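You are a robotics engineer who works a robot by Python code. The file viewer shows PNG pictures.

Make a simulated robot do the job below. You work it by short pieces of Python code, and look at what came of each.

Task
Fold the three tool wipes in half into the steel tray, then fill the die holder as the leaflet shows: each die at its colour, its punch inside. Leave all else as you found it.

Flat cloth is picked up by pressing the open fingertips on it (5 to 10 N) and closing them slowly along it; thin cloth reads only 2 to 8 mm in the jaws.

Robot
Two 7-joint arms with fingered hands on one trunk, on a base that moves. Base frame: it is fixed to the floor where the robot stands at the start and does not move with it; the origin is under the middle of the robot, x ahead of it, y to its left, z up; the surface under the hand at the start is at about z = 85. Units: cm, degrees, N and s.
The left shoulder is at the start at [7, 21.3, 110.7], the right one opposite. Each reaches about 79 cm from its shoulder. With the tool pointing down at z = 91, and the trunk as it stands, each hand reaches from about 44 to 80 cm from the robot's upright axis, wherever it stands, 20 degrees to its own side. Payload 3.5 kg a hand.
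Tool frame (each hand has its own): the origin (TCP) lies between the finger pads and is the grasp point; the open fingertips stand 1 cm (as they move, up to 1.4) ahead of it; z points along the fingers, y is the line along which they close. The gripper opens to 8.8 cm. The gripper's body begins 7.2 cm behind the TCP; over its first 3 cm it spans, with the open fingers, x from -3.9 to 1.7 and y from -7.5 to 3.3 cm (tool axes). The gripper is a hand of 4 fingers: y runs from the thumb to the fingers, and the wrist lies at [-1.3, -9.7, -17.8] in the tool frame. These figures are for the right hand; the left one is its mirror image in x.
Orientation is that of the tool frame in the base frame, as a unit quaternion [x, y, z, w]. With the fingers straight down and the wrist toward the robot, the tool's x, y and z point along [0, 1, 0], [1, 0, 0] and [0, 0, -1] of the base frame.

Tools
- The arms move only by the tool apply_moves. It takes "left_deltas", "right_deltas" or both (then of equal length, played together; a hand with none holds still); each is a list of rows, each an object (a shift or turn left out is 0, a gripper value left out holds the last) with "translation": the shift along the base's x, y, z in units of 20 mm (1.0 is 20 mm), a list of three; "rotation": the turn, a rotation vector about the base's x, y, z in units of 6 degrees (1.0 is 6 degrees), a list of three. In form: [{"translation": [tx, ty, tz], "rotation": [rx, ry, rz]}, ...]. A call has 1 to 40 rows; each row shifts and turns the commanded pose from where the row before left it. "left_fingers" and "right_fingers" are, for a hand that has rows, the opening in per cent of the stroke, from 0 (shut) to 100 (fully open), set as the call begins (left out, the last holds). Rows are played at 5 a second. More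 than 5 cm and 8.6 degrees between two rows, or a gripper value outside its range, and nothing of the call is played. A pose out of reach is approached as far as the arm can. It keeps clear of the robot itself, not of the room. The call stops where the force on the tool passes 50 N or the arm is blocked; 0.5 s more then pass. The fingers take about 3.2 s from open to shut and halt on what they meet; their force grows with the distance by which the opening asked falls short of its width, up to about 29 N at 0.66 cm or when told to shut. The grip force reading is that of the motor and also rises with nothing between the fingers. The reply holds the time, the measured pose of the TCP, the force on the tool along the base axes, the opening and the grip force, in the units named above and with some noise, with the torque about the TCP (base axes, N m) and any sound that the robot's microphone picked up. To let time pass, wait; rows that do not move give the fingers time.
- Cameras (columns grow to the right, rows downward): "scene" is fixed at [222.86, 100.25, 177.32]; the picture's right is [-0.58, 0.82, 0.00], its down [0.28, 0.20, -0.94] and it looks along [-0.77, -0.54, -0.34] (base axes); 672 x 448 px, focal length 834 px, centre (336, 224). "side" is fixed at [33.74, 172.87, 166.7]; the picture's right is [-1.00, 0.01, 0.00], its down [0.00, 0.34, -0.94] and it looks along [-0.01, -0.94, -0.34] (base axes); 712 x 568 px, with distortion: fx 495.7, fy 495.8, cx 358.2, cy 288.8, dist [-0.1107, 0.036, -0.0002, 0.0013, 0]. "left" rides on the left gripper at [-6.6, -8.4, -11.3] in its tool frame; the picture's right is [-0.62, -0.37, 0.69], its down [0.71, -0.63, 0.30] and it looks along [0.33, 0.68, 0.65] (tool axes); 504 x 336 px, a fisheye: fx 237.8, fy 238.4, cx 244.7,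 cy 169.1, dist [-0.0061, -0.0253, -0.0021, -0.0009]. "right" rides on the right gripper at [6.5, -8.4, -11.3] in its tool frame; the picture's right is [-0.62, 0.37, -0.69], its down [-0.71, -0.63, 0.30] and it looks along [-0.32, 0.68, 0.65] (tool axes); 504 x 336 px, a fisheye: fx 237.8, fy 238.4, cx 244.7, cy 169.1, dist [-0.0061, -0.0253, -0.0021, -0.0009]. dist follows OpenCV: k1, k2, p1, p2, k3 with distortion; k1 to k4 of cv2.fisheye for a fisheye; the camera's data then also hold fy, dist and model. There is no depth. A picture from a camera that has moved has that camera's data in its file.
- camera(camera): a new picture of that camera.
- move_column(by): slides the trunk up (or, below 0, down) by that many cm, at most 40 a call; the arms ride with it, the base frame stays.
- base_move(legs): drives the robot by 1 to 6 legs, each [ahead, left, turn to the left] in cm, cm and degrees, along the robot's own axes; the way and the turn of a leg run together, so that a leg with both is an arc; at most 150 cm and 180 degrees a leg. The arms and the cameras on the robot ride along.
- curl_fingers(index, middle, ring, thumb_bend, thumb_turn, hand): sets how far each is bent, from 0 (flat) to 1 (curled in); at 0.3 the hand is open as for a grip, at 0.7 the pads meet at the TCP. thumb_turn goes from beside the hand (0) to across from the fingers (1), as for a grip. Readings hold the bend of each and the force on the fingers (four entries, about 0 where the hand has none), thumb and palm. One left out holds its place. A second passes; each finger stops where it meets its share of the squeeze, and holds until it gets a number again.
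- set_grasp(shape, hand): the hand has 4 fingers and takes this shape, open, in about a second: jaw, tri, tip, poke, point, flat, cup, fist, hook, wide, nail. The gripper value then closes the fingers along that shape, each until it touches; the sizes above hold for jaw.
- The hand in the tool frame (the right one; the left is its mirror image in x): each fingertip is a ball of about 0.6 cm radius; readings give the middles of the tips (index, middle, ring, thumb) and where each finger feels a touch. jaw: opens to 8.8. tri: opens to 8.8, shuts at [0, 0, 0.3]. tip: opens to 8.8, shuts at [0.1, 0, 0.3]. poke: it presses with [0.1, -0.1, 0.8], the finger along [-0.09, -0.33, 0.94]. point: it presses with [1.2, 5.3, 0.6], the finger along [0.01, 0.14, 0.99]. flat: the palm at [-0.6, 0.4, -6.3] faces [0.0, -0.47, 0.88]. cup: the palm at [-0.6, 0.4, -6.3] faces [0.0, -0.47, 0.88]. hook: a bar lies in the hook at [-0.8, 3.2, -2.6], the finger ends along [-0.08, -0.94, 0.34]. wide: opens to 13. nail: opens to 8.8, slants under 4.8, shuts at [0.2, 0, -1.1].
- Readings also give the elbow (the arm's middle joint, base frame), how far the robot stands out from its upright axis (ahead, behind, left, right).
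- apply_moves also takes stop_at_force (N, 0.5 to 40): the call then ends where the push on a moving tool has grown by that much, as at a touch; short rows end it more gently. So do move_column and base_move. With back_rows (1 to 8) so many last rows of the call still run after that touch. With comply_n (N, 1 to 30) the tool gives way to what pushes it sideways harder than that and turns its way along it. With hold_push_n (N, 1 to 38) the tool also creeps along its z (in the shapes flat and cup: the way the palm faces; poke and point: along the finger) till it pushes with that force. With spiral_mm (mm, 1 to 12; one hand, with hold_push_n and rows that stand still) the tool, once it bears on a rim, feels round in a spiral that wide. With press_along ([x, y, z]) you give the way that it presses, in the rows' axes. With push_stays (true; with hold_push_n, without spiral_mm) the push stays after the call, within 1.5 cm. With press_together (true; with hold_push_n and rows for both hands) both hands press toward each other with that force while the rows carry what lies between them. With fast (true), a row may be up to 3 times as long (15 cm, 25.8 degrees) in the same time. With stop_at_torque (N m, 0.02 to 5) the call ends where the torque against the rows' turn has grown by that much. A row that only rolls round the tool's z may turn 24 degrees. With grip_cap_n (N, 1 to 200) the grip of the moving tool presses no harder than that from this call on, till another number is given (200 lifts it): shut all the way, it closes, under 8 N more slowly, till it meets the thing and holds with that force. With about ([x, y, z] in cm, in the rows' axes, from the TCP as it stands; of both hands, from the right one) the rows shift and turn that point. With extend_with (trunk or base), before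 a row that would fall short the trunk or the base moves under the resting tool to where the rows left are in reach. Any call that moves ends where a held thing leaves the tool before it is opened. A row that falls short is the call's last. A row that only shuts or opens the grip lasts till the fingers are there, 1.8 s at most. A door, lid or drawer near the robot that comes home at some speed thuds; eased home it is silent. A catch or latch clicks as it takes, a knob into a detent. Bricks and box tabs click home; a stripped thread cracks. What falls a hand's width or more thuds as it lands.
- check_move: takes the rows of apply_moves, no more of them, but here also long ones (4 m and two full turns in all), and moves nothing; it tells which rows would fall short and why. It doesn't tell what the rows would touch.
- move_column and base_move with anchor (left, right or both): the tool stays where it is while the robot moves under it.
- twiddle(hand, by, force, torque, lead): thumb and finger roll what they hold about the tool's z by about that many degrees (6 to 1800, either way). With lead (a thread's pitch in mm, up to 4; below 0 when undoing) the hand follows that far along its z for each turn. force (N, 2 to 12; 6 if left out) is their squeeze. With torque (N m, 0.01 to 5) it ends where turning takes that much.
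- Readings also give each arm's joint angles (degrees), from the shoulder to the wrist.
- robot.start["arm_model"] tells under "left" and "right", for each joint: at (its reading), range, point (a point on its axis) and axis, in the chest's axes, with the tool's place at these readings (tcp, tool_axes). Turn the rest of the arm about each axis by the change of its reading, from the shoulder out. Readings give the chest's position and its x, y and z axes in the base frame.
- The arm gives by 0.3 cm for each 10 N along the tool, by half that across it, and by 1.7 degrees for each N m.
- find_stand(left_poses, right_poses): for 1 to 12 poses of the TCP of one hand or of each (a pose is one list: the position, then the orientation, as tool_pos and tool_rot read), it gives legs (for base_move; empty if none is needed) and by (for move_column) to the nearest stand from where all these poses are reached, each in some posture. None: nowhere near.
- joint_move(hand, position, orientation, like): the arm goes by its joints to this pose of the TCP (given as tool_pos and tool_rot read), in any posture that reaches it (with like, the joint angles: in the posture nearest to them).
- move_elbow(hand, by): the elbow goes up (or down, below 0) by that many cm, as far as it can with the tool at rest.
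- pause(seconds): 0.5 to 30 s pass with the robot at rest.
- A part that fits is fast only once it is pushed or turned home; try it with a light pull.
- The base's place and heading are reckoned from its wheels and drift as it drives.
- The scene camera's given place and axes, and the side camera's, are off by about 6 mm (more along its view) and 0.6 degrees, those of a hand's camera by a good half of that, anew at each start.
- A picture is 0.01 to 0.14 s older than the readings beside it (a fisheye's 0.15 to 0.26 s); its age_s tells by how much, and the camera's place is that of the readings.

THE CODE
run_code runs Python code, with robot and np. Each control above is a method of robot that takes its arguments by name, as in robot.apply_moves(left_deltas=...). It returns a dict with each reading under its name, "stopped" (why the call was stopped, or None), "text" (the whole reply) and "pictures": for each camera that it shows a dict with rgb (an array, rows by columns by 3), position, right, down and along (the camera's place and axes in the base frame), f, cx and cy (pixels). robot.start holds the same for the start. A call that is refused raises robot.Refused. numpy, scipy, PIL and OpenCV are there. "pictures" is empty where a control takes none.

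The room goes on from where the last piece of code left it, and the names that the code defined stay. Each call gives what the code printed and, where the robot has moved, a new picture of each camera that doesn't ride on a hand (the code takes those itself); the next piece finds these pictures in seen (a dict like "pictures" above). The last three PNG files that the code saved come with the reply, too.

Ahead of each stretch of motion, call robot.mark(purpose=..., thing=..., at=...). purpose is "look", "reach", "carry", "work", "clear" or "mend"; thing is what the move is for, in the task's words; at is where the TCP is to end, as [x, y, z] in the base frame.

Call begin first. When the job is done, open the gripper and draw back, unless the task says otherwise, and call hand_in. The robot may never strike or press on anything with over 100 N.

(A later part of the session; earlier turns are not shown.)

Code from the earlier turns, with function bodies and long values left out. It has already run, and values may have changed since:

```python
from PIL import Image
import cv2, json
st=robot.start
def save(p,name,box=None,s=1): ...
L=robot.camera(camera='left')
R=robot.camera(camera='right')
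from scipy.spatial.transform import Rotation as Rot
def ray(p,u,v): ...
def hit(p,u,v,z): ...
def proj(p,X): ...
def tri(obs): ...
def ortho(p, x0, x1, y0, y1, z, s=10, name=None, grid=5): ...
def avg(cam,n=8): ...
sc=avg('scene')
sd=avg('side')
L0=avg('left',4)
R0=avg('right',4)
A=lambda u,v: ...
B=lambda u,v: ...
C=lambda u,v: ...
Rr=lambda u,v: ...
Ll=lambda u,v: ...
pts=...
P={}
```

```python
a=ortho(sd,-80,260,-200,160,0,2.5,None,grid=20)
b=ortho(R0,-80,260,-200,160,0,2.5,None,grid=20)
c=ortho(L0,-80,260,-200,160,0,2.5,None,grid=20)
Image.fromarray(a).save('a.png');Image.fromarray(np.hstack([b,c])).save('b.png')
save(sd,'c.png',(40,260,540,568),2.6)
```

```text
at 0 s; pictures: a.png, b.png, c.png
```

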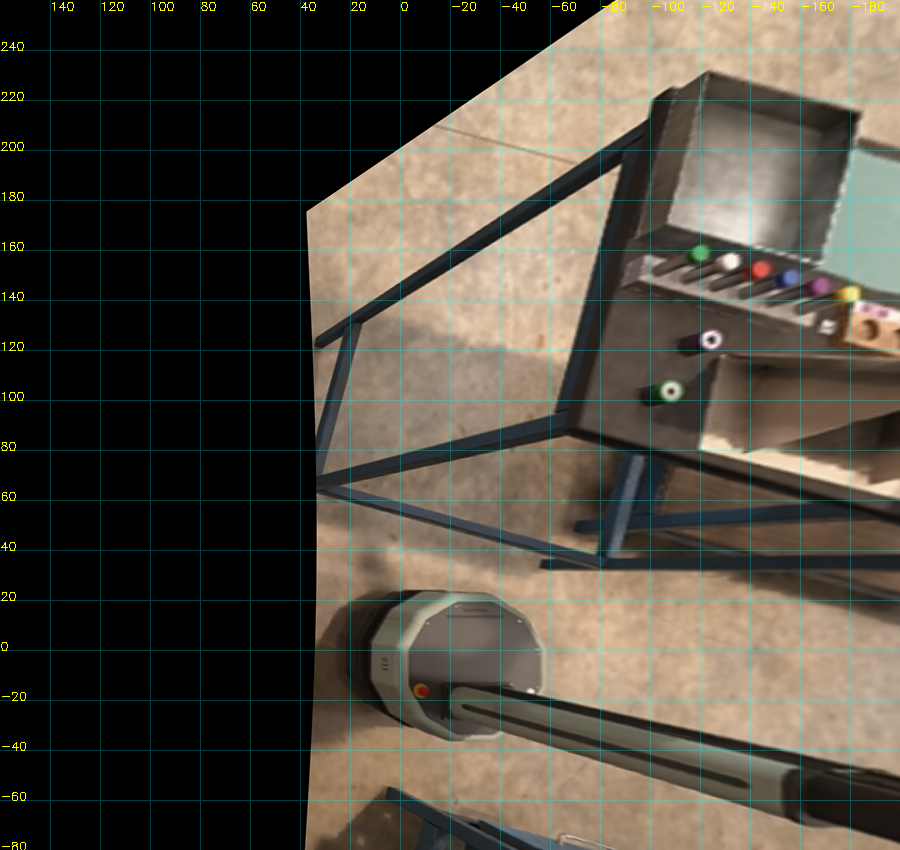

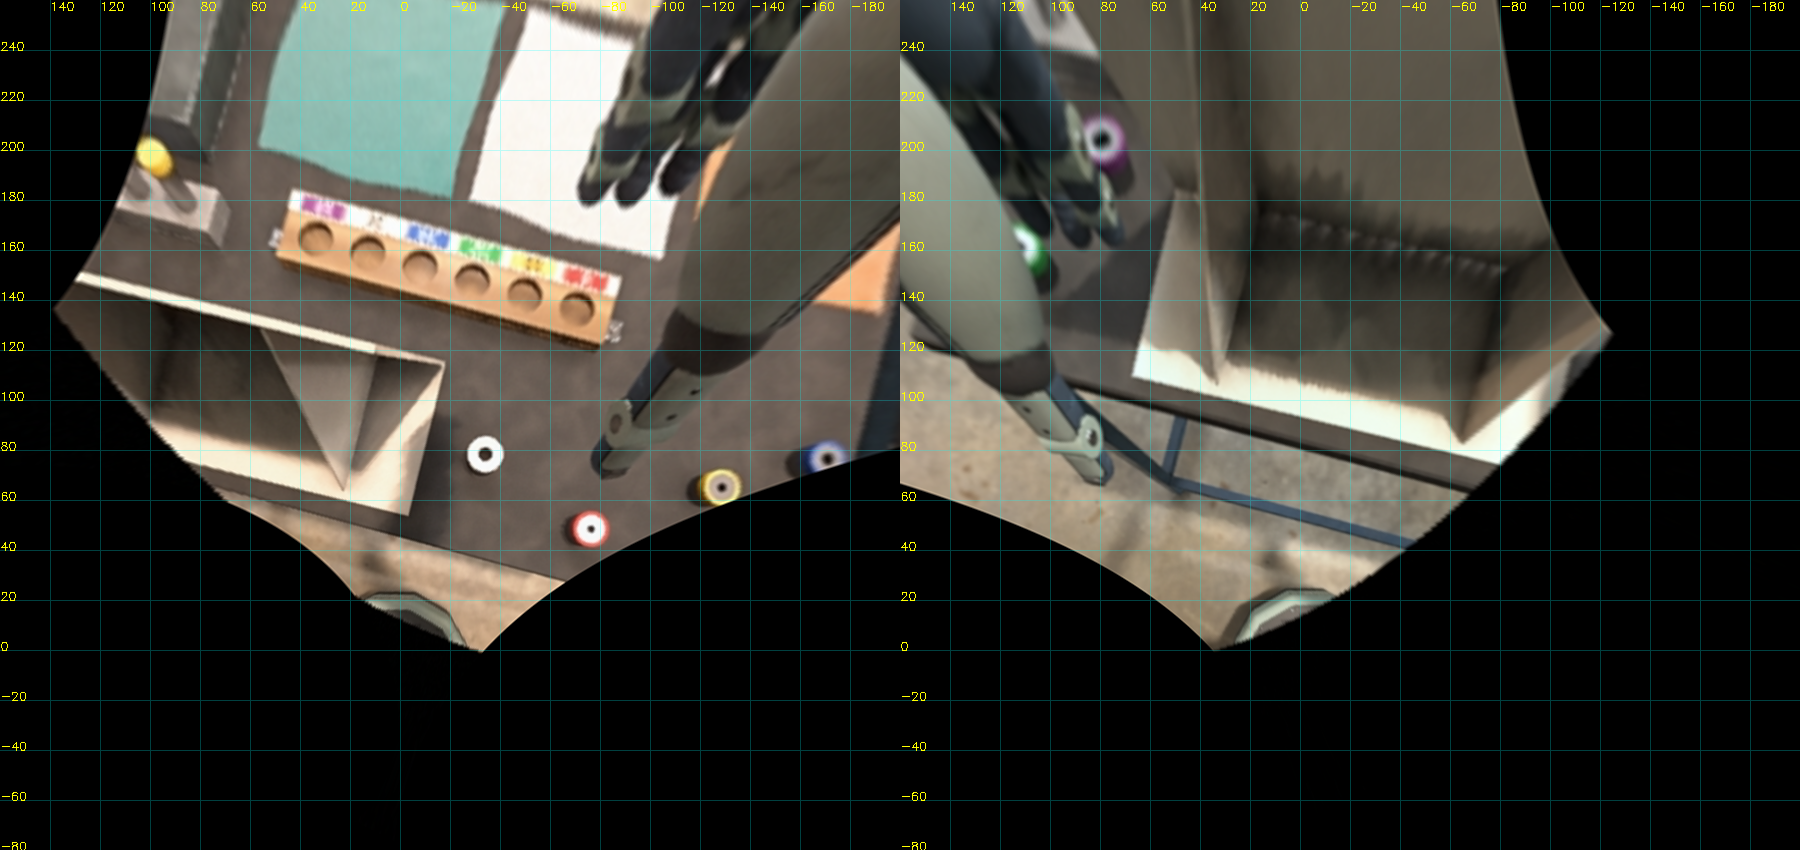

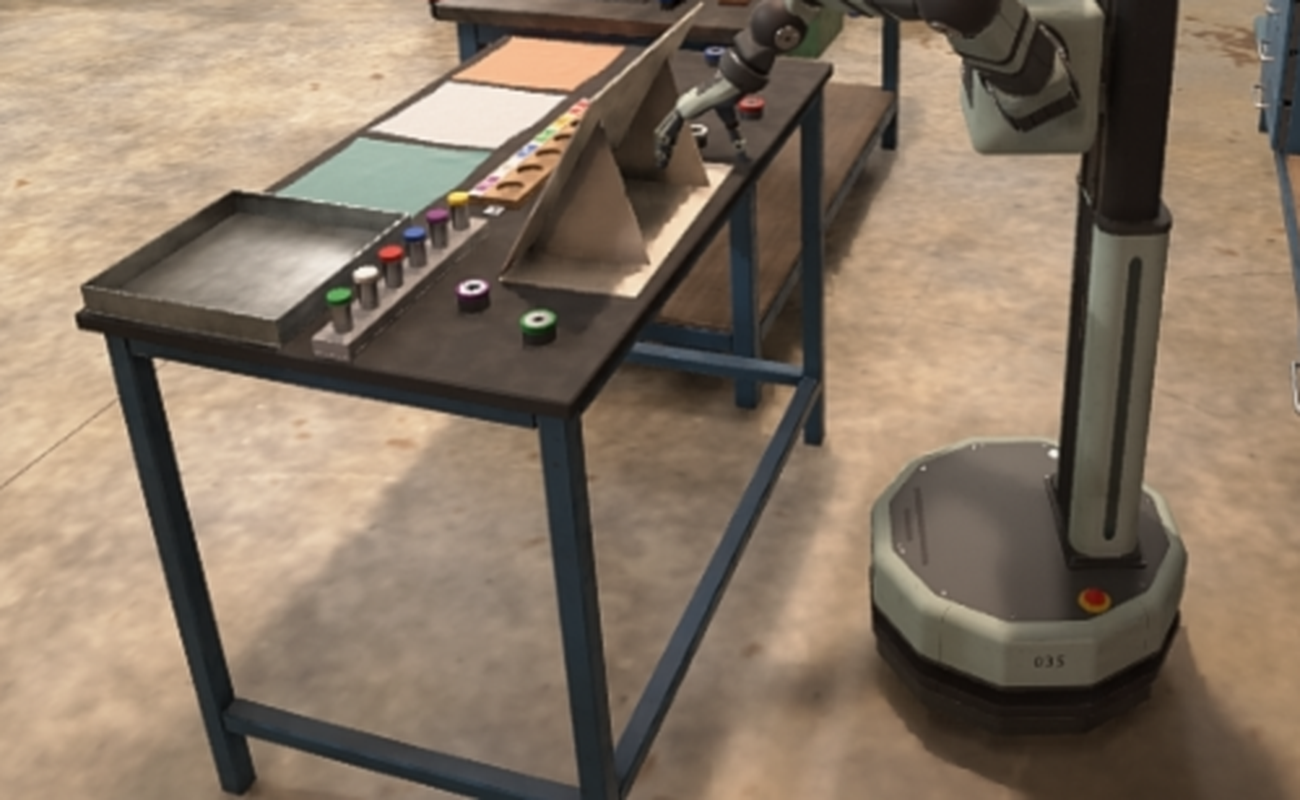

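```python
from scipy.optimize import least_squares
AM=st['arm_model']
def fk(h,q,allp=False):
    m=AM[h];R=np.eye(3);t=np.zeros(3);pts=[]
    for i in range(7):
        a=np.array(m['axis'][i]);a=a/np.linalg.norm(a);p=np.array(m['point'][i])
        pts.append(R@p+t)
        Ri=Rot.from_rotvec(a*np.radians(q[i]-m['at'][i])).as_matrix()
        t=R@(p-Ri@p)+t;R=R@Ri
    pos=R@np.array(m['tcp'])+t;T=R@np.array(m['tool_axes']).T
    return (pos,T,np.array(pts)) if allp else (pos,T)
def ik(h,pos,T,q0=None,w=0.004):
    m=AM[h];lo,hi=np.array(m['range']).T;q0=np.array(m['at'] if q0 is None else q0,float)
    mid=(lo+hi)/2;half=(hi-lo)/2
    def res(q):
        p,Rm=fk(h,q)
        return np.r_[p-pos,Rot.from_matrix(Rm@T.T).as_rotvec()*30,((q-mid)/half)**4*0.15,(q-q0)*w*0.1]
    r=least_squares(res,np.clip(q0,lo+.1,hi-.1),bounds=(lo,hi))
    return r.x,np.linalg.norm(r.fun[:6]),np.min(np.minimum(r.x-lo,hi-r.x))
D0=np.array([[0,1,0],[1,0,0],[0,0,-1.]]).T
def Rz(a):return Rot.from_euler('z',a,degrees=True).as_matrix()
def Ry(a):return Rot.from_euler('y',a,degrees=True).as_matrix()
def Rx(a):return Rot.from_euler('x',a,degrees=True).as_matrix()
for H in (110.7,118,126):
  for tilt in (0,25,-25):
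    row=[]
    for x in (45,55,65):
      for y in (-35,-10,12):
        q,e,mg=ik('right',np.array([x,y,85.5-H]),Ry(tilt)@D0)
        row.append('%4.1f/%2d'%(e,mg))
    print(H,tilt,' '.join(row))
print(ik('right',np.array([55,-10,85.5-118]),D0))
# bundle adjustment
cams={'sc':sc,'sd':sd,'R':R0,'L':L0};sig={'sc':(.6,.6),'sd':(.6,.6),'R':(.4,.4),'L':(.4,.4)}
def adj(p,d):
    q=dict(p);Rm=Rot.from_rotvec(np.radians(d[3:])).as_matrix()
    q['position']=np.array(p['position'])+d[:3]
    for k in('right','down','along'):q[k]=Rm@np.array(p[k])
    return q
keys=list(pts);cn=list(cams)
def cname(p):return [k for k in cn if cams[k] is p][0]
flat=[k for k in keys if k[:3] in('or_','wh_','gr_')]+['tab_nl']
dz=[k for k in keys if k[:3]=='die'];pz=[k for k in keys if k[:2]=='p_']
def res(v):
    cs={k:adj(cams[k],v[6*i:6*i+6]) for i,k in enumerate(cn)}
    X=v[24:].reshape(-1,3);r=[]
    for k,x in zip(keys,X):
        for p,u,w in pts[k]: r+=list((proj(cs[cname(p)],x)[0]-[u,w])/0.6)
    for i,k in enumerate(cn): r+=list(v[6*i:6*i+3]/sig[k][0])+list(v[6*i+3:6*i+6]/sig[k][1])
    for g in(flat,dz,pz):
        z=np.array([X[keys.index(k),2] for k in g]);r+=list((z-z.mean())/.1)
    return np.array(r)
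r=least_squares(res,np.r_[np.zeros(24),np.concatenate([P[k] for k in keys])],loss='soft_l1')
print(r.x[:24].reshape(4,6).round(2),np.sqrt(np.mean(r.fun**2)))
CAD={k:r.x[6*i:6*i+6] for i,k in enumerate(cn)}
PB=dict(zip(keys,r.x[24:].reshape(-1,3)))
for k in keys:print(k,PB[k].round(1),(Rz(15)@PB[k]).round(1))
```

```text
110.7 0  0.0/22  0.0/17  0.0/ 3  0.0/44  0.0/37  0.0/ 5  0.0/54  0.0/34  0.3/ 0
110.7 25  0.0/33  0.0/35  0.0/ 3  0.0/42  0.0/30  2.7/ 0  0.0/13  0.0/12  7.7/ 0
110.7 -25  0.0/13  0.0/ 2  2.9/ 0  0.0/31  0.0/30  0.0/20  0.0/56  0.0/42  0.0/13
118 0  0.0/27  0.0/24  0.0/ 3  0.0/49  0.0/39  0.0/10  0.0/59  0.0/34  1.2/ 0
118 25  0.0/41  0.0/37  0.0/ 2  0.0/46  0.0/30  3.2/ 0  0.9/ 9  0.0/11  8.3/ 0
118 -25  0.0/22  0.3/ 0  2.3/ 0  0.0/40  0.0/37  0.0/19  0.0/65  0.0/39  0.0/10
126 0  0.0/36  0.0/34  0.0/17  0.0/58  0.0/39  0.0/10  0.0/47  0.0/31  3.2/ 0
126 25  0.0/50  0.0/37  0.0/ 1  0.0/52  0.0/29  4.2/ 0  2.7/ 9  1.9/ 9  9.6/ 0
126 -25  0.0/36  0.0/29  0.0/16  0.0/50  0.0/36  0.0/15  0.0/60  0.0/36  0.9/ 0
(array([104.47564682,  16.86487799,  48.14233895,  96.52442166,
        43.27823899,  26.19380853, -13.36235756]), np.float64(6.579728825219019e-05), np.float64(39.86487799170431))
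[[ 0.02 -0.1  -0.12 -0.37  0.13 -0.41]
 [ 0.04  0.11  0.05  0.14 -0.15  0.2 ]
 [ 0.3   0.09 -0.2   0.03  0.24  0.01]
 [-0.37 -0.1   0.25  0.14  0.21  0.13]] 0.39364622974859165
die_blue [ 53.8 -58.6  87.3] [ 67.1 -42.6  87.3]
die_yel [ 50.3 -46.7  87.3] [ 60.7 -32.1  87.3]
die_red [ 45.5 -31.7  87.3] [ 52.2 -18.8  87.3]
die_white [ 54.1 -19.4  87.4] [57.3 -4.7 87.4]
die_purple [77.4 32.3 87.4] [66.5 51.2 87.4]
die_green [67.7 39.7 87.4] [55.1 55.9 87.4]
p_yel [83.2 14.9 91.7] [76.5 36.  91.7]
p_pur [84.8 20.4 91.7] [76.6 41.7 91.7]
p_blue [86.1 25.8 91.8] [76.5 47.2 91.8]
p_red [87.6 31.2 91.8] [76.6 52.9 91.8]
p_wh [89.1 36.6 91.8] [76.6 58.4 91.8]
p_gr [90.5 42.1 91.8] [76.6 64.1 91.8]
tab_nl [61.9 53.5 84.7] [46.  67.7 84.7]
or_nr [ 72.4 -68.3  84.8] [ 87.6 -47.2  84.8]
or_fr [ 96.7 -75.3  84.8] [112.9 -47.7  84.8]
or_fl [102.8 -51.6  84.7] [112.6 -23.2  84.7]
or_nl [ 78.5 -44.8  84.7] [ 87.5 -23.   84.7]
wh_nr [ 79.3 -41.8  84.8] [ 87.4 -19.8  84.8]
wh_fr [103.2 -49.2  84.8] [112.5 -20.8  84.8]
wh_fl [110.3 -25.7  84.7] [113.2   3.8  84.7]
wh_nl [ 86.4 -17.9  84.8] [88.1  5.1 84.8]
gr_nr [ 86.7 -15.7  84.8] [87.8  7.3 84.8]
gr_fr [110.8 -22.4  84.8] [112.8   7.   84.8]
gr_fl [117.2   1.5  84.8] [112.8  31.8  84.8]
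tray_fr [119.4   6.2  88.5] [113.7  36.9  88.5]
tray_nr [90.7 14.  88.6] [84.  37.  88.6]
tray_nl [98.4 42.7 88.5] [84.  66.7 88.5]
leaf_tr [ 51.5 -11.4 111.3] [ 52.7   2.3 111.3]
leaf_tl [ 61.3  29.6 111.3] [ 51.6  44.4 111.3]
leaf_bl [75.6 25.9 85.2] [66.4 44.5 85.2]
leaf_base_nl [57.2 30.6 85.1] [47.3 44.4 85.1]
leaf_base_nr [ 47.4 -10.4  85.2] [48.4  2.2 85.2]
h_purple [79.8  0.5 86.7] [77.  21.2 86.7]
h_red [ 71.6 -30.5  86.4] [ 77.1 -10.9  86.4]
at 0 s; pictures: none, as the robot has not moved
```

```python
S=dict(st)
def upd(r,show=True):
    global S
    S.update({k:v for k,v in r.items() if k!='pictures'})
    if show: brief(r)
    return r
def brief(r):
    print('t',r.get('time'),'stopped',r.get('stopped'),'base',r.get('robot x, y, heading'),'chest z',r.get('chest position',[0,0,0])[2])
    for h in('left','right'):
        print(' ',h,r.get(h+'_tool_pos'),'F',r.get(h+'_wrist_force'),'gap',r.get(h+'_finger_gap'),'grip',r.get(h+'_finger_force'),'ff',r.get(h+'_finger forces'))
TA=-15.0
def T2B(p):
    p=np.array(p,float);return Rz(TA)@p if len(p)==3 else (Rz(TA)@np.r_[p,0])[:2]
def leg(a,b):
    d=(Rz(-a[2])@np.r_[np.array(b[:2])-np.array(a[:2]),0])[:2];th=np.radians((b[2]-a[2]+180)%360-180)
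    if abs(th)>1e-4:
        V=np.array([[np.sin(th),-(1-np.cos(th))],[1-np.cos(th),np.sin(th)]])/th;d=np.linalg.solve(V,d)
    return [float(d[0]),float(d[1]),float(np.degrees(th))]
def legs(way):
    a=list(S['robot x, y, heading']);out=[]
    for b in way: out.append(leg(a,b));a=b
    return out
def TP(x,y,h):return list(T2B([x,y]))+[h+TA]
robot.mark(purpose='reach',thing='green tool wipe',at=[float(v) for v in T2B([100.3,10,86])])
upd(robot.move_column(by=12))
lg=legs([TP(5,60,0),TP(80,118,-90)]);print(lg,TP(80,118,-90))
r=upd(robot.base_move(legs=lg));print(r['text'])
L1=avg('left',3);R1=avg('right',3)
save(L1,'l.png',s=2);save(R1,'r.png',s=2)
```

```text
t 2.0 stopped None base [-0.23, 0.07, 0.3] chest z 122.62
  left [48.57, 24.82, 113.89] F [0.2, 0.1, 0.1] gap 8.76 grip 0.0 ff [0.1, 0.0, 0.1, 0.0, 0.1, 0.1]
  right [52.36, -20.43, 123.93] F [0.4, 0.2, -0.3] gap 8.76 grip 0.2 ff [0.1, 0.0, 0.0, 0.1, 0.0, 0.0]
[[13.21908534278623, 58.93532766221568, -15.300000000000011], [13.351768777756625, 104.45795573186061, -90.0]] [np.float64(107.8147134252229), np.float64(93.27372389390838), -105.0]
t 10.8 stopped None base [106.83, 90.23, -106.7] chest z 122.62
  left [116.73, 36.67, 113.97] F [0.2, -0.1, -0.1] gap 8.76 grip 0.0 ff [0.0, 0.0, 0.0, 0.0, 0.0, 0.0]
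  right [72.38, 46.19, 124.06] F [0.2, 0.1, 0.3] gap 8.76 grip 0.0 ff [0.1, 0.0, 0.0, 0.0, 0.1, 0.0]
time: 10.8
left_tool_pos: [116.73, 36.67, 113.97]
left_tool_rot: [0.989, -0.146, -0.003, -0.003]
left_wrist_force: [0.2, -0.1, -0.1]
left_torque: [0.0, 0.02, -0.01]
left_finger_gap: 8.76
left_finger_force: 0.0
left_shape: jaw
left_bend: [0.3, 0.3, 0.3, 0.3, 0.97]
left_finger forces: [0.0, 0.0, 0.0, 0.0, 0.0, 0.0]
left_fingertips: [[-0.54, 4.85, 0.23], [0.87, 4.98, 0.22], [2.3, 5.03, -0.08], [0.02, -4.99, 0.12]]
left_joint angles: [152.0, 48.7, 44.1, 120.6, 59.1, -1.5, -24.0]
left_elbow: [141.79, 60.09, 140.2]
right_tool_pos: [72.38, 46.19, 124.06]
right_tool_rot: [0.989, -0.149, 0.0, -0.005]
right_wrist_force: [0.2, 0.1, 0.3]
right_torque: [-0.01, 0.01, -0.01]
right_finger_gap: 8.76
right_finger_force: 0.0
right_shape: jaw
right_bend: [0.3, 0.3, 0.3, 0.3, 0.97]
right_finger forces: [0.1, 0.0, 0.0, 0.0, 0.1, 0.0]
right_fingertips: [[0.5, 4.87, 0.14], [-0.88, 5.0, 0.32], [-2.27, 4.95, 0.01], [0.03, -5.01, 0.15]]
right_joint angles: [152.7, 33.9, 52.1, 99.9, 64.2, -17.3, -27.2]
right_elbow: [66.78, 81.18, 144.71]
trunk travel left (down, up): [-78.9, 5.1]
robot x, y, heading: [106.83, 90.23, -106.7]
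stands out: [59.0, 26.0, 50.0, 43.0]
chest position: [107.08, 89.95, 122.62]
chest axes: [[-0.2919, -0.9565, -0.0026], [0.9565, -0.2918, -0.0014], [0.0006, -0.0029, 1.0]]
cut short: leg 2
at 11 s; pictures: scene, side, l.png, r.png
```

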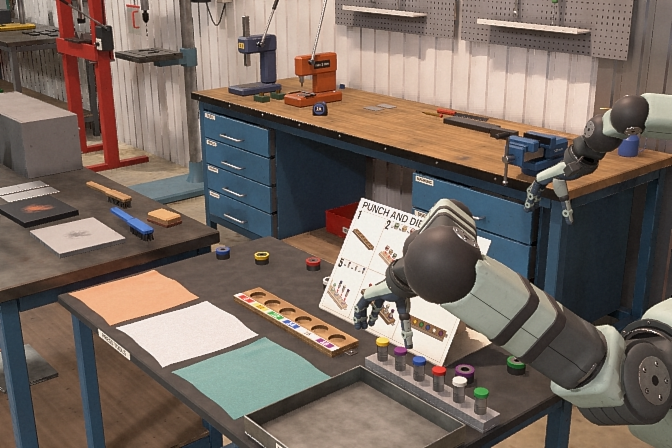

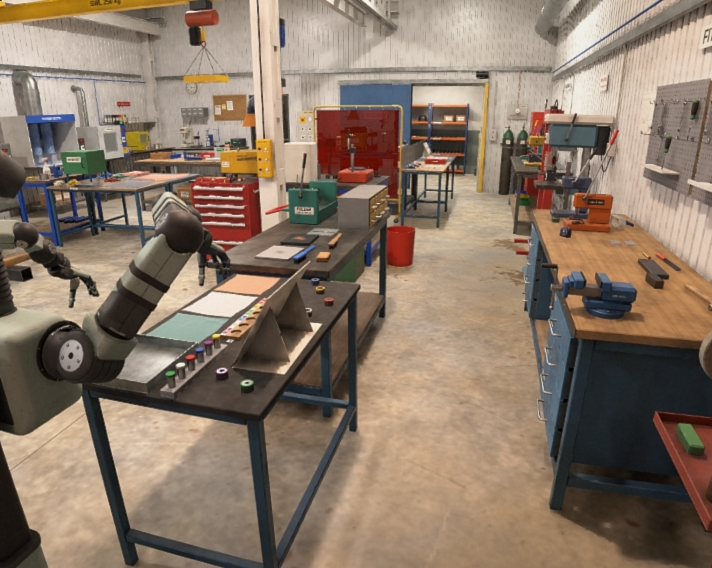

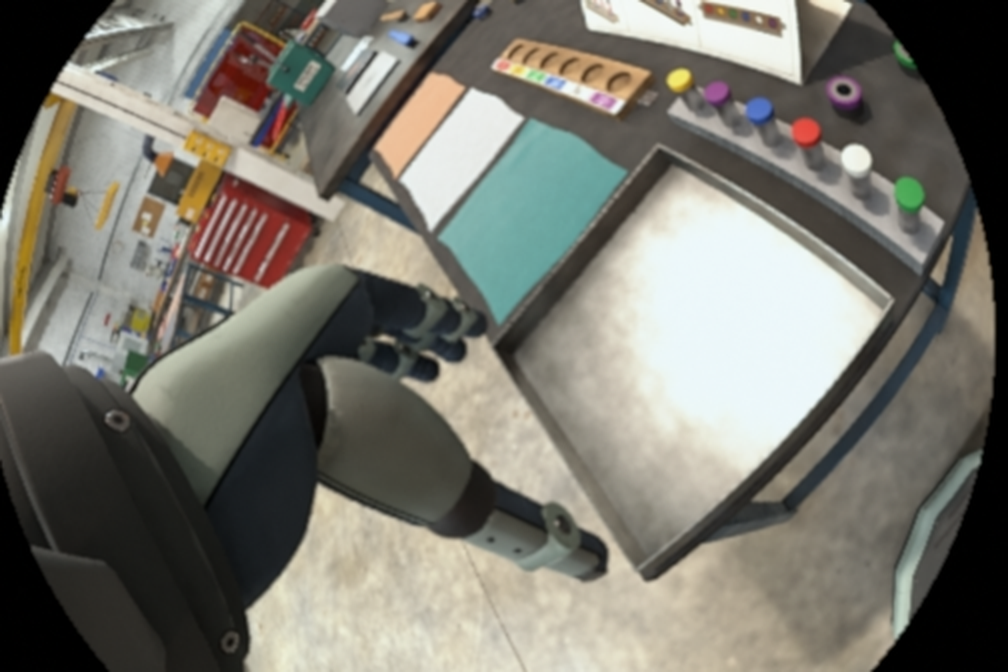

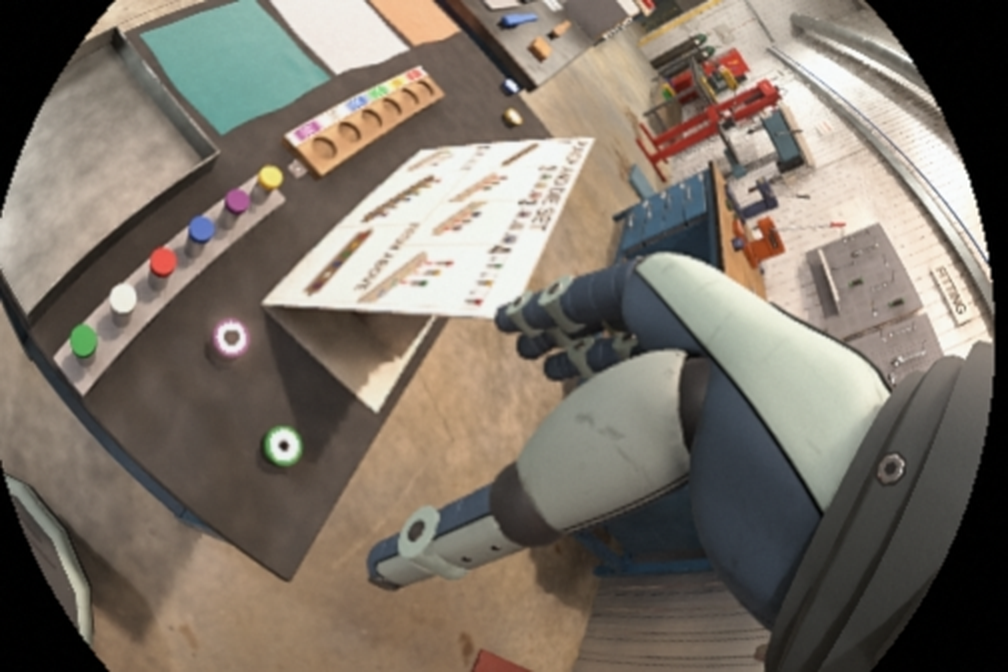

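```python
def o2(p,u,v):return (p,u/2-.5,v/2-.5)
for k,ob,z in [('p_gr',o2(L1,909,192),91.8),('p_yel',o2(L1,680,79),91.8),('tray_nl',o2(L1,892,299),88.5),('tray_nr',o2(L1,659,146),88.5),('tray_fr',o2(L1,493,343),88.5),('gr_fr',o2(L1,437,236),84.8),
   ('p_gr',o2(R1,83,341),91.8),('p_yel',o2(R1,270,177),91.8),('die_green',o2(R1,284,446),87.4),('die_purple',o2(R1,231,337),87.4),('h_purple',o2(R1,325,148),86.6)]:
    X=hit(*ob,z);print(k,(Rz(15)@X).round(1),(Rz(15)@PB[k]).round(1))
print((Rz(15)@hit(*o2(L1,641,571),88.5)))
a=ortho(L1,60,260,-100,160,0,3,None,grid=20)
Image.fromarray(a).save('a.png')
```

```text
p_gr [76.6 63.7 91.8] [76.6 64.1 91.8]
p_yel [76.7 35.6 91.8] [76.5 36.  91.7]
tray_nl [84.  66.3 88.5] [84.  66.7 88.5]
tray_nr [84.2 36.4 88.5] [84.  37.  88.6]
tray_fr [113.7  36.3  88.5] [113.7  36.9  88.5]
gr_fr [113.4   5.3  84.8] [112.8   7.   84.8]
p_gr [76.6 64.4 91.8] [76.6 64.1 91.8]
p_yel [76.7 36.1 91.8] [76.5 36.  91.7]
die_green [54.8 56.1 87.4] [55.1 55.9 87.4]
die_purple [66.5 51.2 87.4] [66.5 51.2 87.4]
h_purple [77.2 20.8 86.6] [77.  21.2 86.7]
[113.57088065  66.86863513  88.5       ]
at 11 s; pictures: a.png
```

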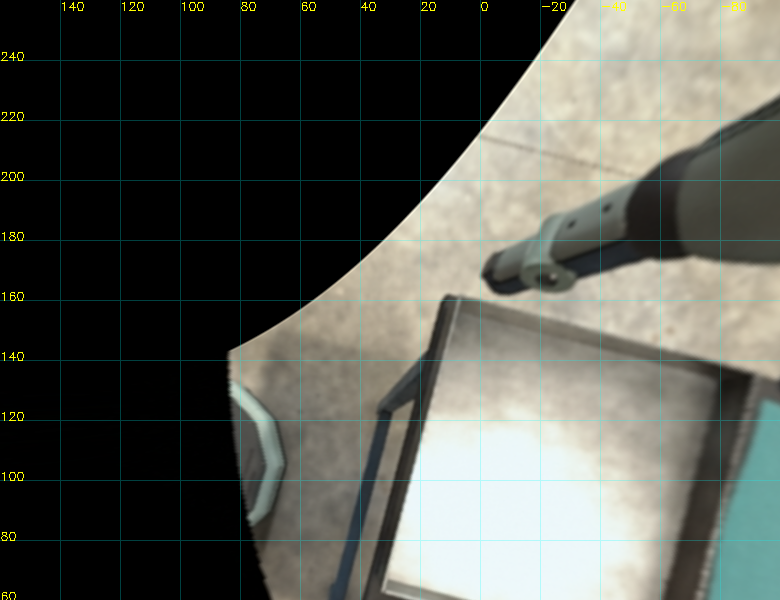

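```python
lg=legs([TP(155,60,-180),TP(154,22,-180)]);print(lg,TP(154,22,-180))
r=upd(robot.base_move(legs=lg));print(r['text'][-200:])
def tpose():
    b=S['robot x, y, heading'];return (Rz(15)@np.r_[b[:2],0])[:2].round(1),round(b[2]+15,1)
print(tpose())
L2=avg('left',3);R2=avg('right',3)
save(L2,'l.png',s=2);save(R2,'r.png',s=2)
def inT(p):
    q=dict(p)
    for k in('position','right','down','along'):q[k]=Rz(-TA)@np.array(p[k])
    return q
Image.fromarray(np.hstack([ortho(inT(L2),65,125,-10,70,84.8,10),ortho(inT(R2),65,125,-10,70,84.8,10)])).save('o.png')
```

```text
[[-17.4317923514811, 101.4208855460923, -88.3], [1.000000000000005, 37.99999999999999, 0.0]] [np.float64(154.44659624077195), np.float64(-18.60776476742869), -195.0]
t 18.5 stopped None base [152.78, -20.17, 164.6] chest z 122.61
  left [99.56, -31.6, 113.92] F [-0.1, -0.4, 0.0] gap 8.76 grip 0.1 ff [0.0, 0.0, 0.1, 0.1, 0.0, 0.0]
  right [107.88, 12.96, 124.04] F [-0.3, -0.1, 0.0] gap 8.76 grip 0.1 ff [0.1, 0.1, 0.0, 0.0, 0.0, 0.0]
-20.17, 164.6]
stands out: [59.0, 26.0, 50.0, 43.0]
chest position: [152.5, -20.69, 122.61]
chest axes: [[-0.964, 0.2658, -0.0031], [-0.2658, -0.964, -0.0038], [-0.004, -0.0029, 1.0]]
cut short: leg 1
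(array([152.8,  20.1]), 179.6)
at 19 s; pictures: scene, side, l.png, r.png, o.png
```

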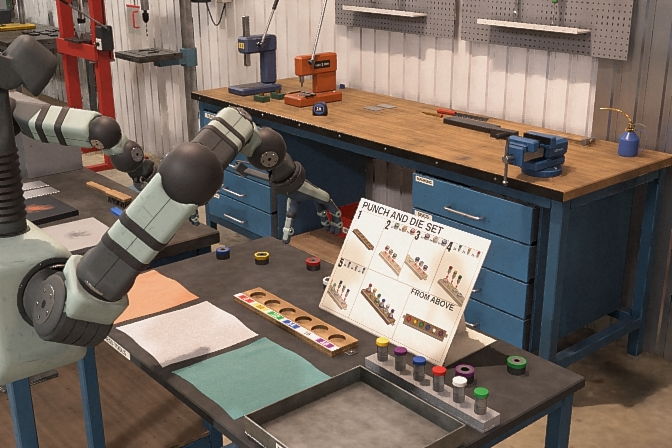

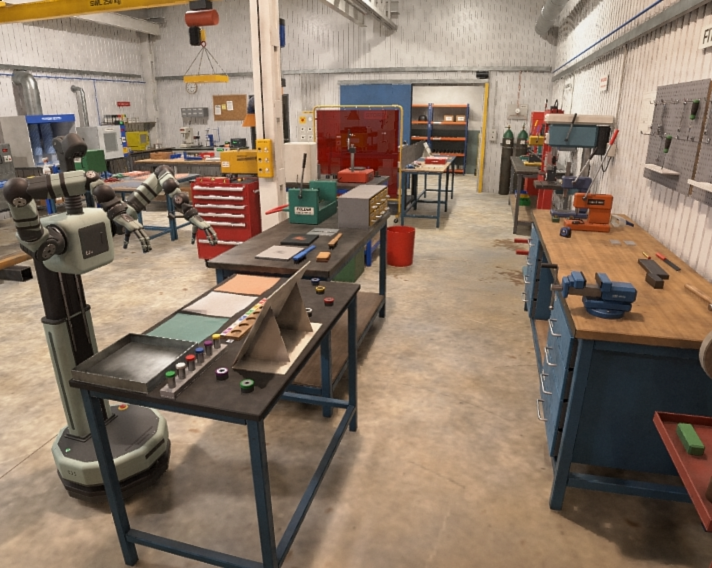

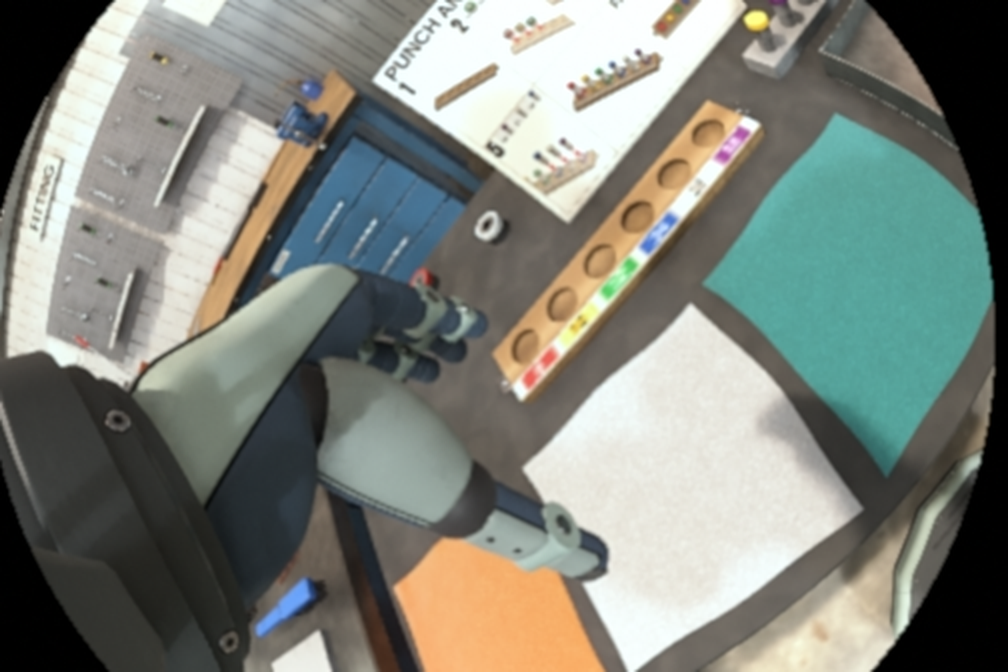

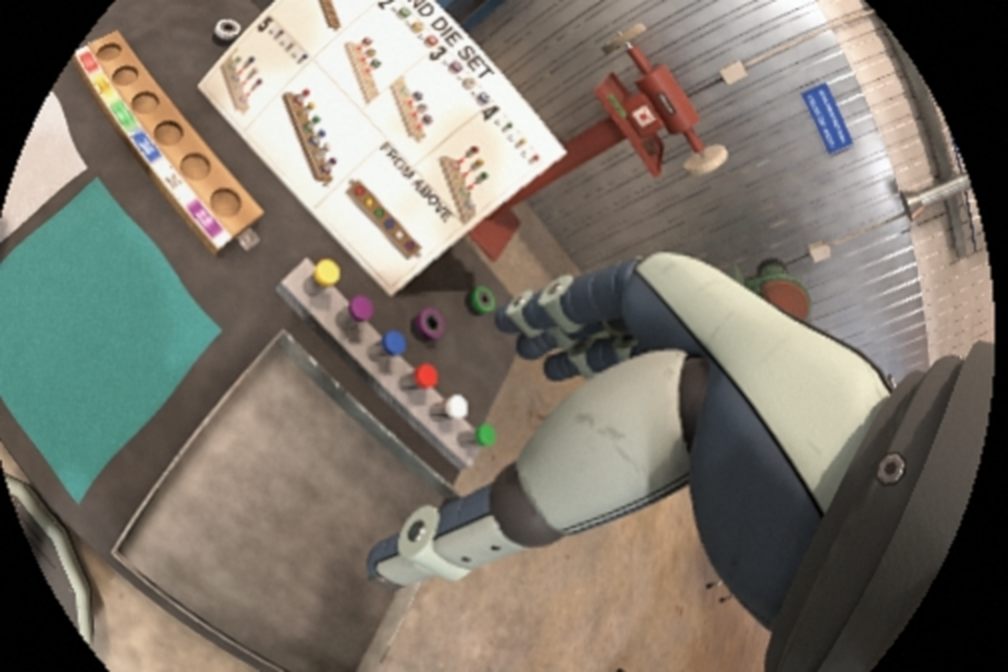

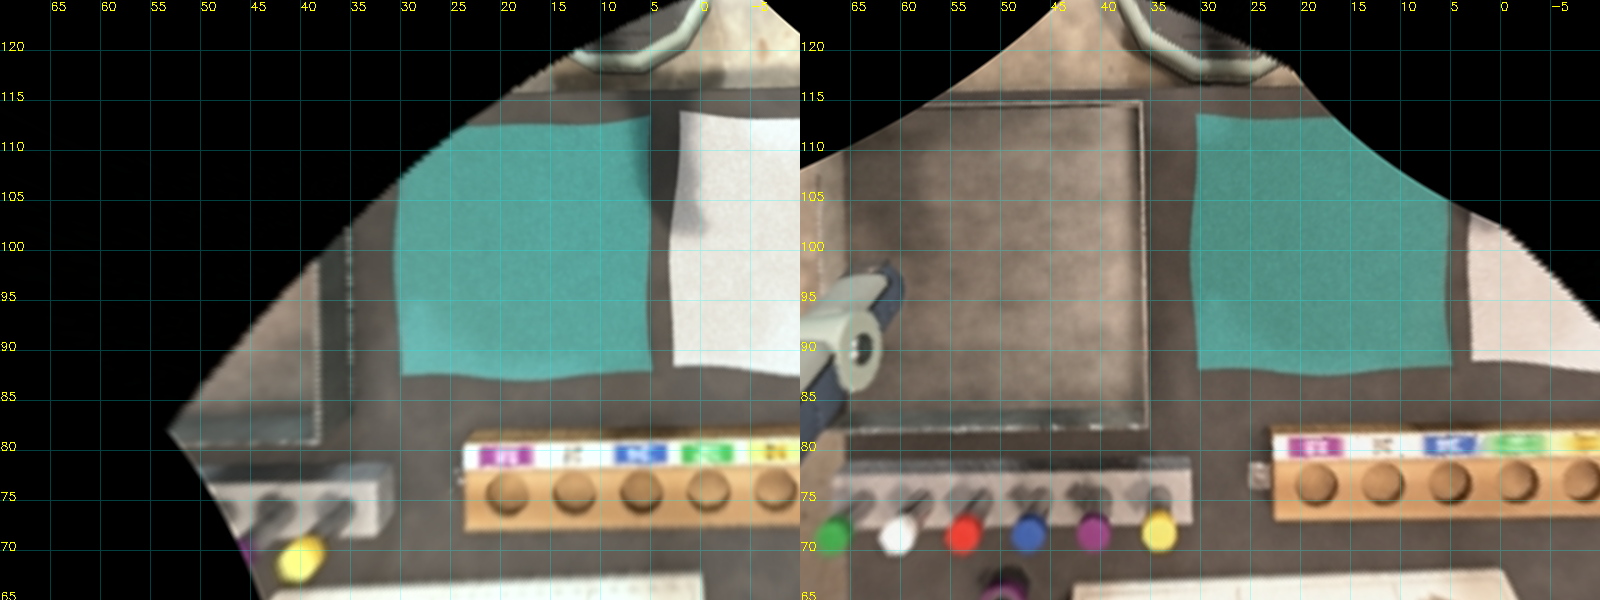

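```python
def rect(p,tl,tr,bl,W=1200,H=900):
    tl,tr,bl=map(np.array,(tl,tr,bl))
    u,v=np.meshgrid(np.linspace(-.05,1.05,W),np.linspace(-.05,1.05,H))
    X=tl+u[...,None]*(tr-tl)+v[...,None]*(bl-tl)
    uv=proj(p,X.reshape(-1,3)).reshape(H,W,2).astype(np.float32)
    return cv2.remap(p['rgb'],uv[...,0],uv[...,1],cv2.INTER_LANCZOS4)
sc2=avg('scene',12)
Image.fromarray(rect(adj(sc,CAD['sc']),PB['leaf_tr'],PB['leaf_tl'],PB['leaf_tr']+PB['leaf_bl']-PB['leaf_tl'])).save('a.png')
# tool poses in the table frame
def Tl(h):
    return Rz(-TA)@np.array(S[h+'_tool_pos']), Rz(-TA)@Rot.from_quat(S[h+'_tool_rot']).as_matrix()
def ORI(yaw=0,tilt=0,roll=0):
    # facing the table from the front; tilt>0: fingers point back toward the robot
    return Rz(180+yaw)@Ry(tilt)@Rx(roll)@D0
CMD={}
def rows_for(p0,R0_,way,step=2.5,astep=6.0,n=None):
    # way: list of (pos,R[,n]) in table frame
    out=[];p=np.array(p0,float);Rm=R0_
    for w in way:
        q=np.array(w[0],float);Rq=w[1] if w[1] is not None else Rm
        rv=Rot.from_matrix(Rq@Rm.T).as_rotvec(degrees=True)
        k=w[2] if len(w)>2 else int(max(1,np.ceil(np.linalg.norm(q-p)/step),np.ceil(np.linalg.norm(rv)/astep)))
        for i in range(k):
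            out.append({'translation':[float(v) for v in Rz(TA)@(q-p)/k/2],'rotation':[float(v) for v in Rz(TA)@rv/k/6]})
        p=q;Rm=Rq
    return out
for h in('left','right'):print(Tl(h)[0].round(1),Rot.from_matrix(Tl(h)[1]@ORI().T).as_rotvec(degrees=True).round(1))
kw={}
for h,s in(('left',-1),('right',1)):
    y=17.8+s*9.3
    kw[h+'_deltas']=rows_for(*Tl(h),[([100.4,y,92],ORI(),6),([100.4,y,85.8],ORI(),2),([100.4,y,104],ORI(),3),([109,y+2,97],ORI(0,10),3),([93,y+2,87],ORI(0,20),3),([90,y+2,92],ORI(0,20),2),([100,y,104],ORI(0,0),3)])
print(robot.check_move(**kw)['text'])
```

```text
[104.3  -4.8 113.9] [ 0.5 -0.3 -0.3]
[100.8  40.4 124. ] [ 0.2 -0.6 -0.5]
every row is in reach
left fingertips at the last pose, as now bent (base frame): [[94.4, -15.8, 104.0], [94.0, -17.1, 103.9], [93.6, -18.4, 104.2], [103.9, -18.8, 104.1]]
right fingertips at the last pose, as now bent (base frame): [[99.0, 1.3, 103.9], [99.2, 2.7, 103.8], [99.6, 4.0, 104.1], [108.7, -0.8, 103.9]]
at 19 s; pictures: scene, side, a.png
```

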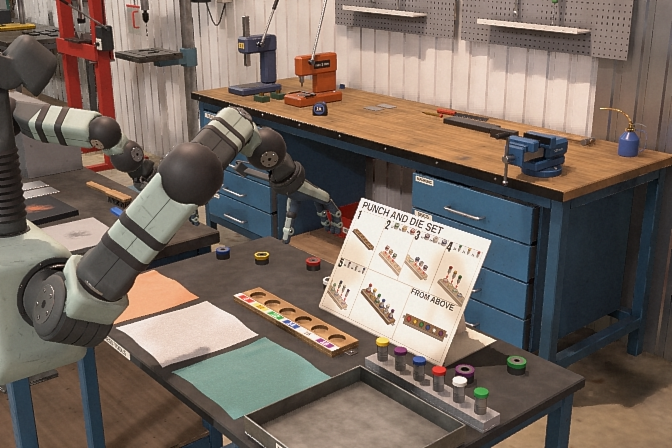

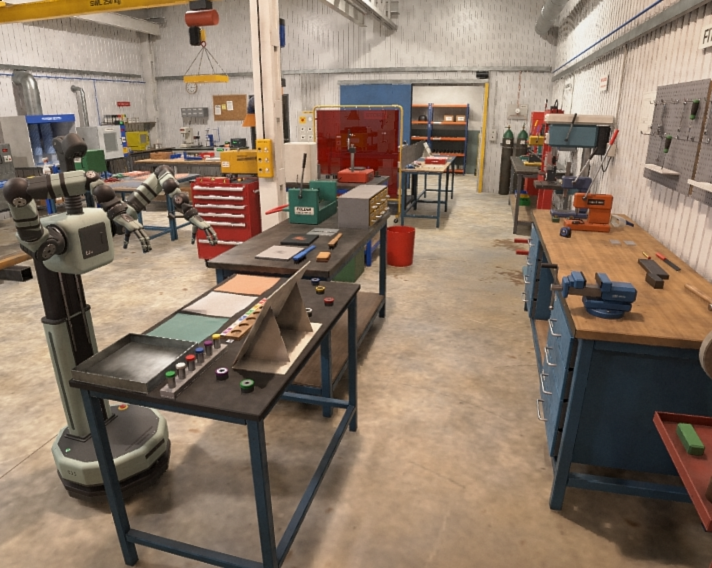

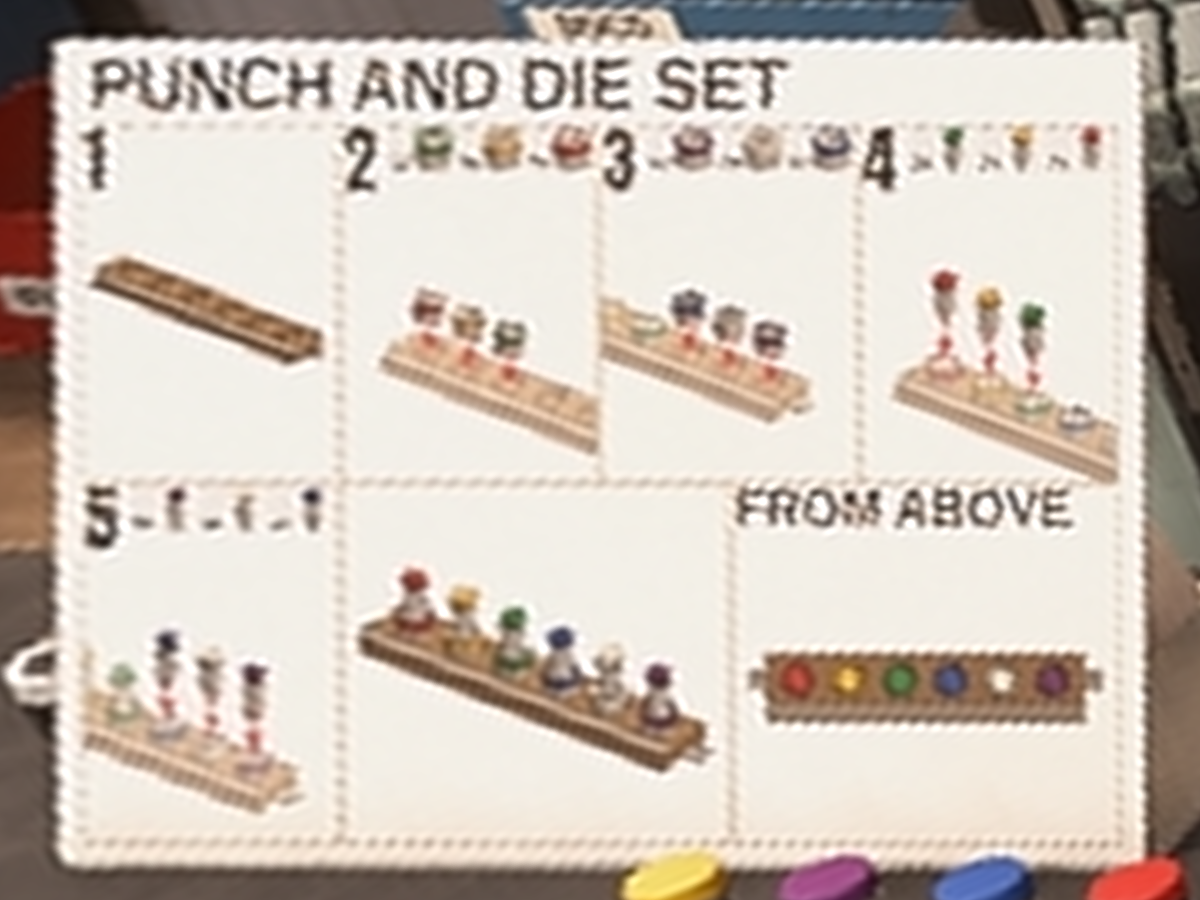

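```python
def go(left=None,right=None,show=True,step=2.5,astep=6.0,**kw):
    a={}
    if left is not None:a['left_deltas']=rows_for(*Tl('left'),left,step,astep)
    if right is not None:a['right_deltas']=rows_for(*Tl('right'),right,step,astep)
    if len(a)==2:
        n=max(len(v) for v in a.values())
        for k in a:a[k]=a[k]+[{'translation':[0,0,0]}]*(n-len(a[k]))
    r=robot.apply_moves(**a,**kw);upd(r,False)
    if show:tb(r)
    return r
def tb(r=None):
    r=r or S
    print('t',r.get('time'),'stopped',r.get('stopped'),'base',tpose(),'chest z',S['chest position'][2])
    for h in('left','right'):
        p,Rm=Tl(h)
        print(' ',h,p.round(2),Rot.from_matrix(Rm@ORI().T).as_rotvec(degrees=True).round(1),'F',(Rz(-TA)@np.array(S[h+'_wrist_force'])).round(1),'gap',S[h+'_finger_gap'],'grip',S[h+'_finger_force'],'ff',S[h+'_finger forces'])
    ex=[l for l in r['text'].split('\n') if l.split(':')[0] not in st]
    if ex:print('  ',ex)
def mark(p,t,at):robot.mark(purpose=p,thing=t,at=[round(float(v),1) for v in T2B(at)])
def look(n=3):
    return inT(avg('left',n)),inT(avg('right',n))
mark('reach','green tool wipe',[100.4,17.8-9.3,85.8])
r=go(left=[([100.4,17.8-9.3,91],ORI(),12)],right=[([100.4,17.8+9.3,91],ORI(),12)],left_fingers=60,right_fingers=60)
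print(S['left_fingertips'],S['right_fingertips'])
L3,R3=look()
save(L3,'l.png',s=2);save(R3,'r.png',s=2)
Image.fromarray(np.hstack([ortho(L3,80,120,0,40,84.8,18),ortho(R3,80,120,0,40,84.8,18)])).save('o.png')
```

```text
t 22.1 stopped None base (array([152.9,  19.8]), 179.7) chest z 122.64
  left [100.5    8.7   91.19] [-0.1  0.1 -0.1] F [-0.2 -0.1  0.2] gap 5.47 grip 0.1 ff [0.1, 0.0, 0.1, 0.1, 0.1, 0.0]
  right [100.57  27.5   91.12] [-0.2 -0.1 -0.1] F [-0.1  0.1  0.1] gap 5.4 grip 0.0 ff [0.0, 0.1, 0.0, 0.0, 0.0, 0.0]
   ["left joints allow a turn about the tool's z of: [250.0, -60.0]", "right joints allow a turn about the tool's z of: [60.0, -260.0]"]
[[-0.49, 3.23, 0.35], [0.91, 3.2, 0.24], [2.32, 3.27, -0.04], [0.05, -3.3, 0.33]] [[0.54, 3.19, 0.47], [-0.89, 3.29, 0.34], [-2.23, 3.34, 0.02], [0.06, -3.24, 0.34]]
at 22 s; pictures: scene, side, l.png, r.png, o.png
```

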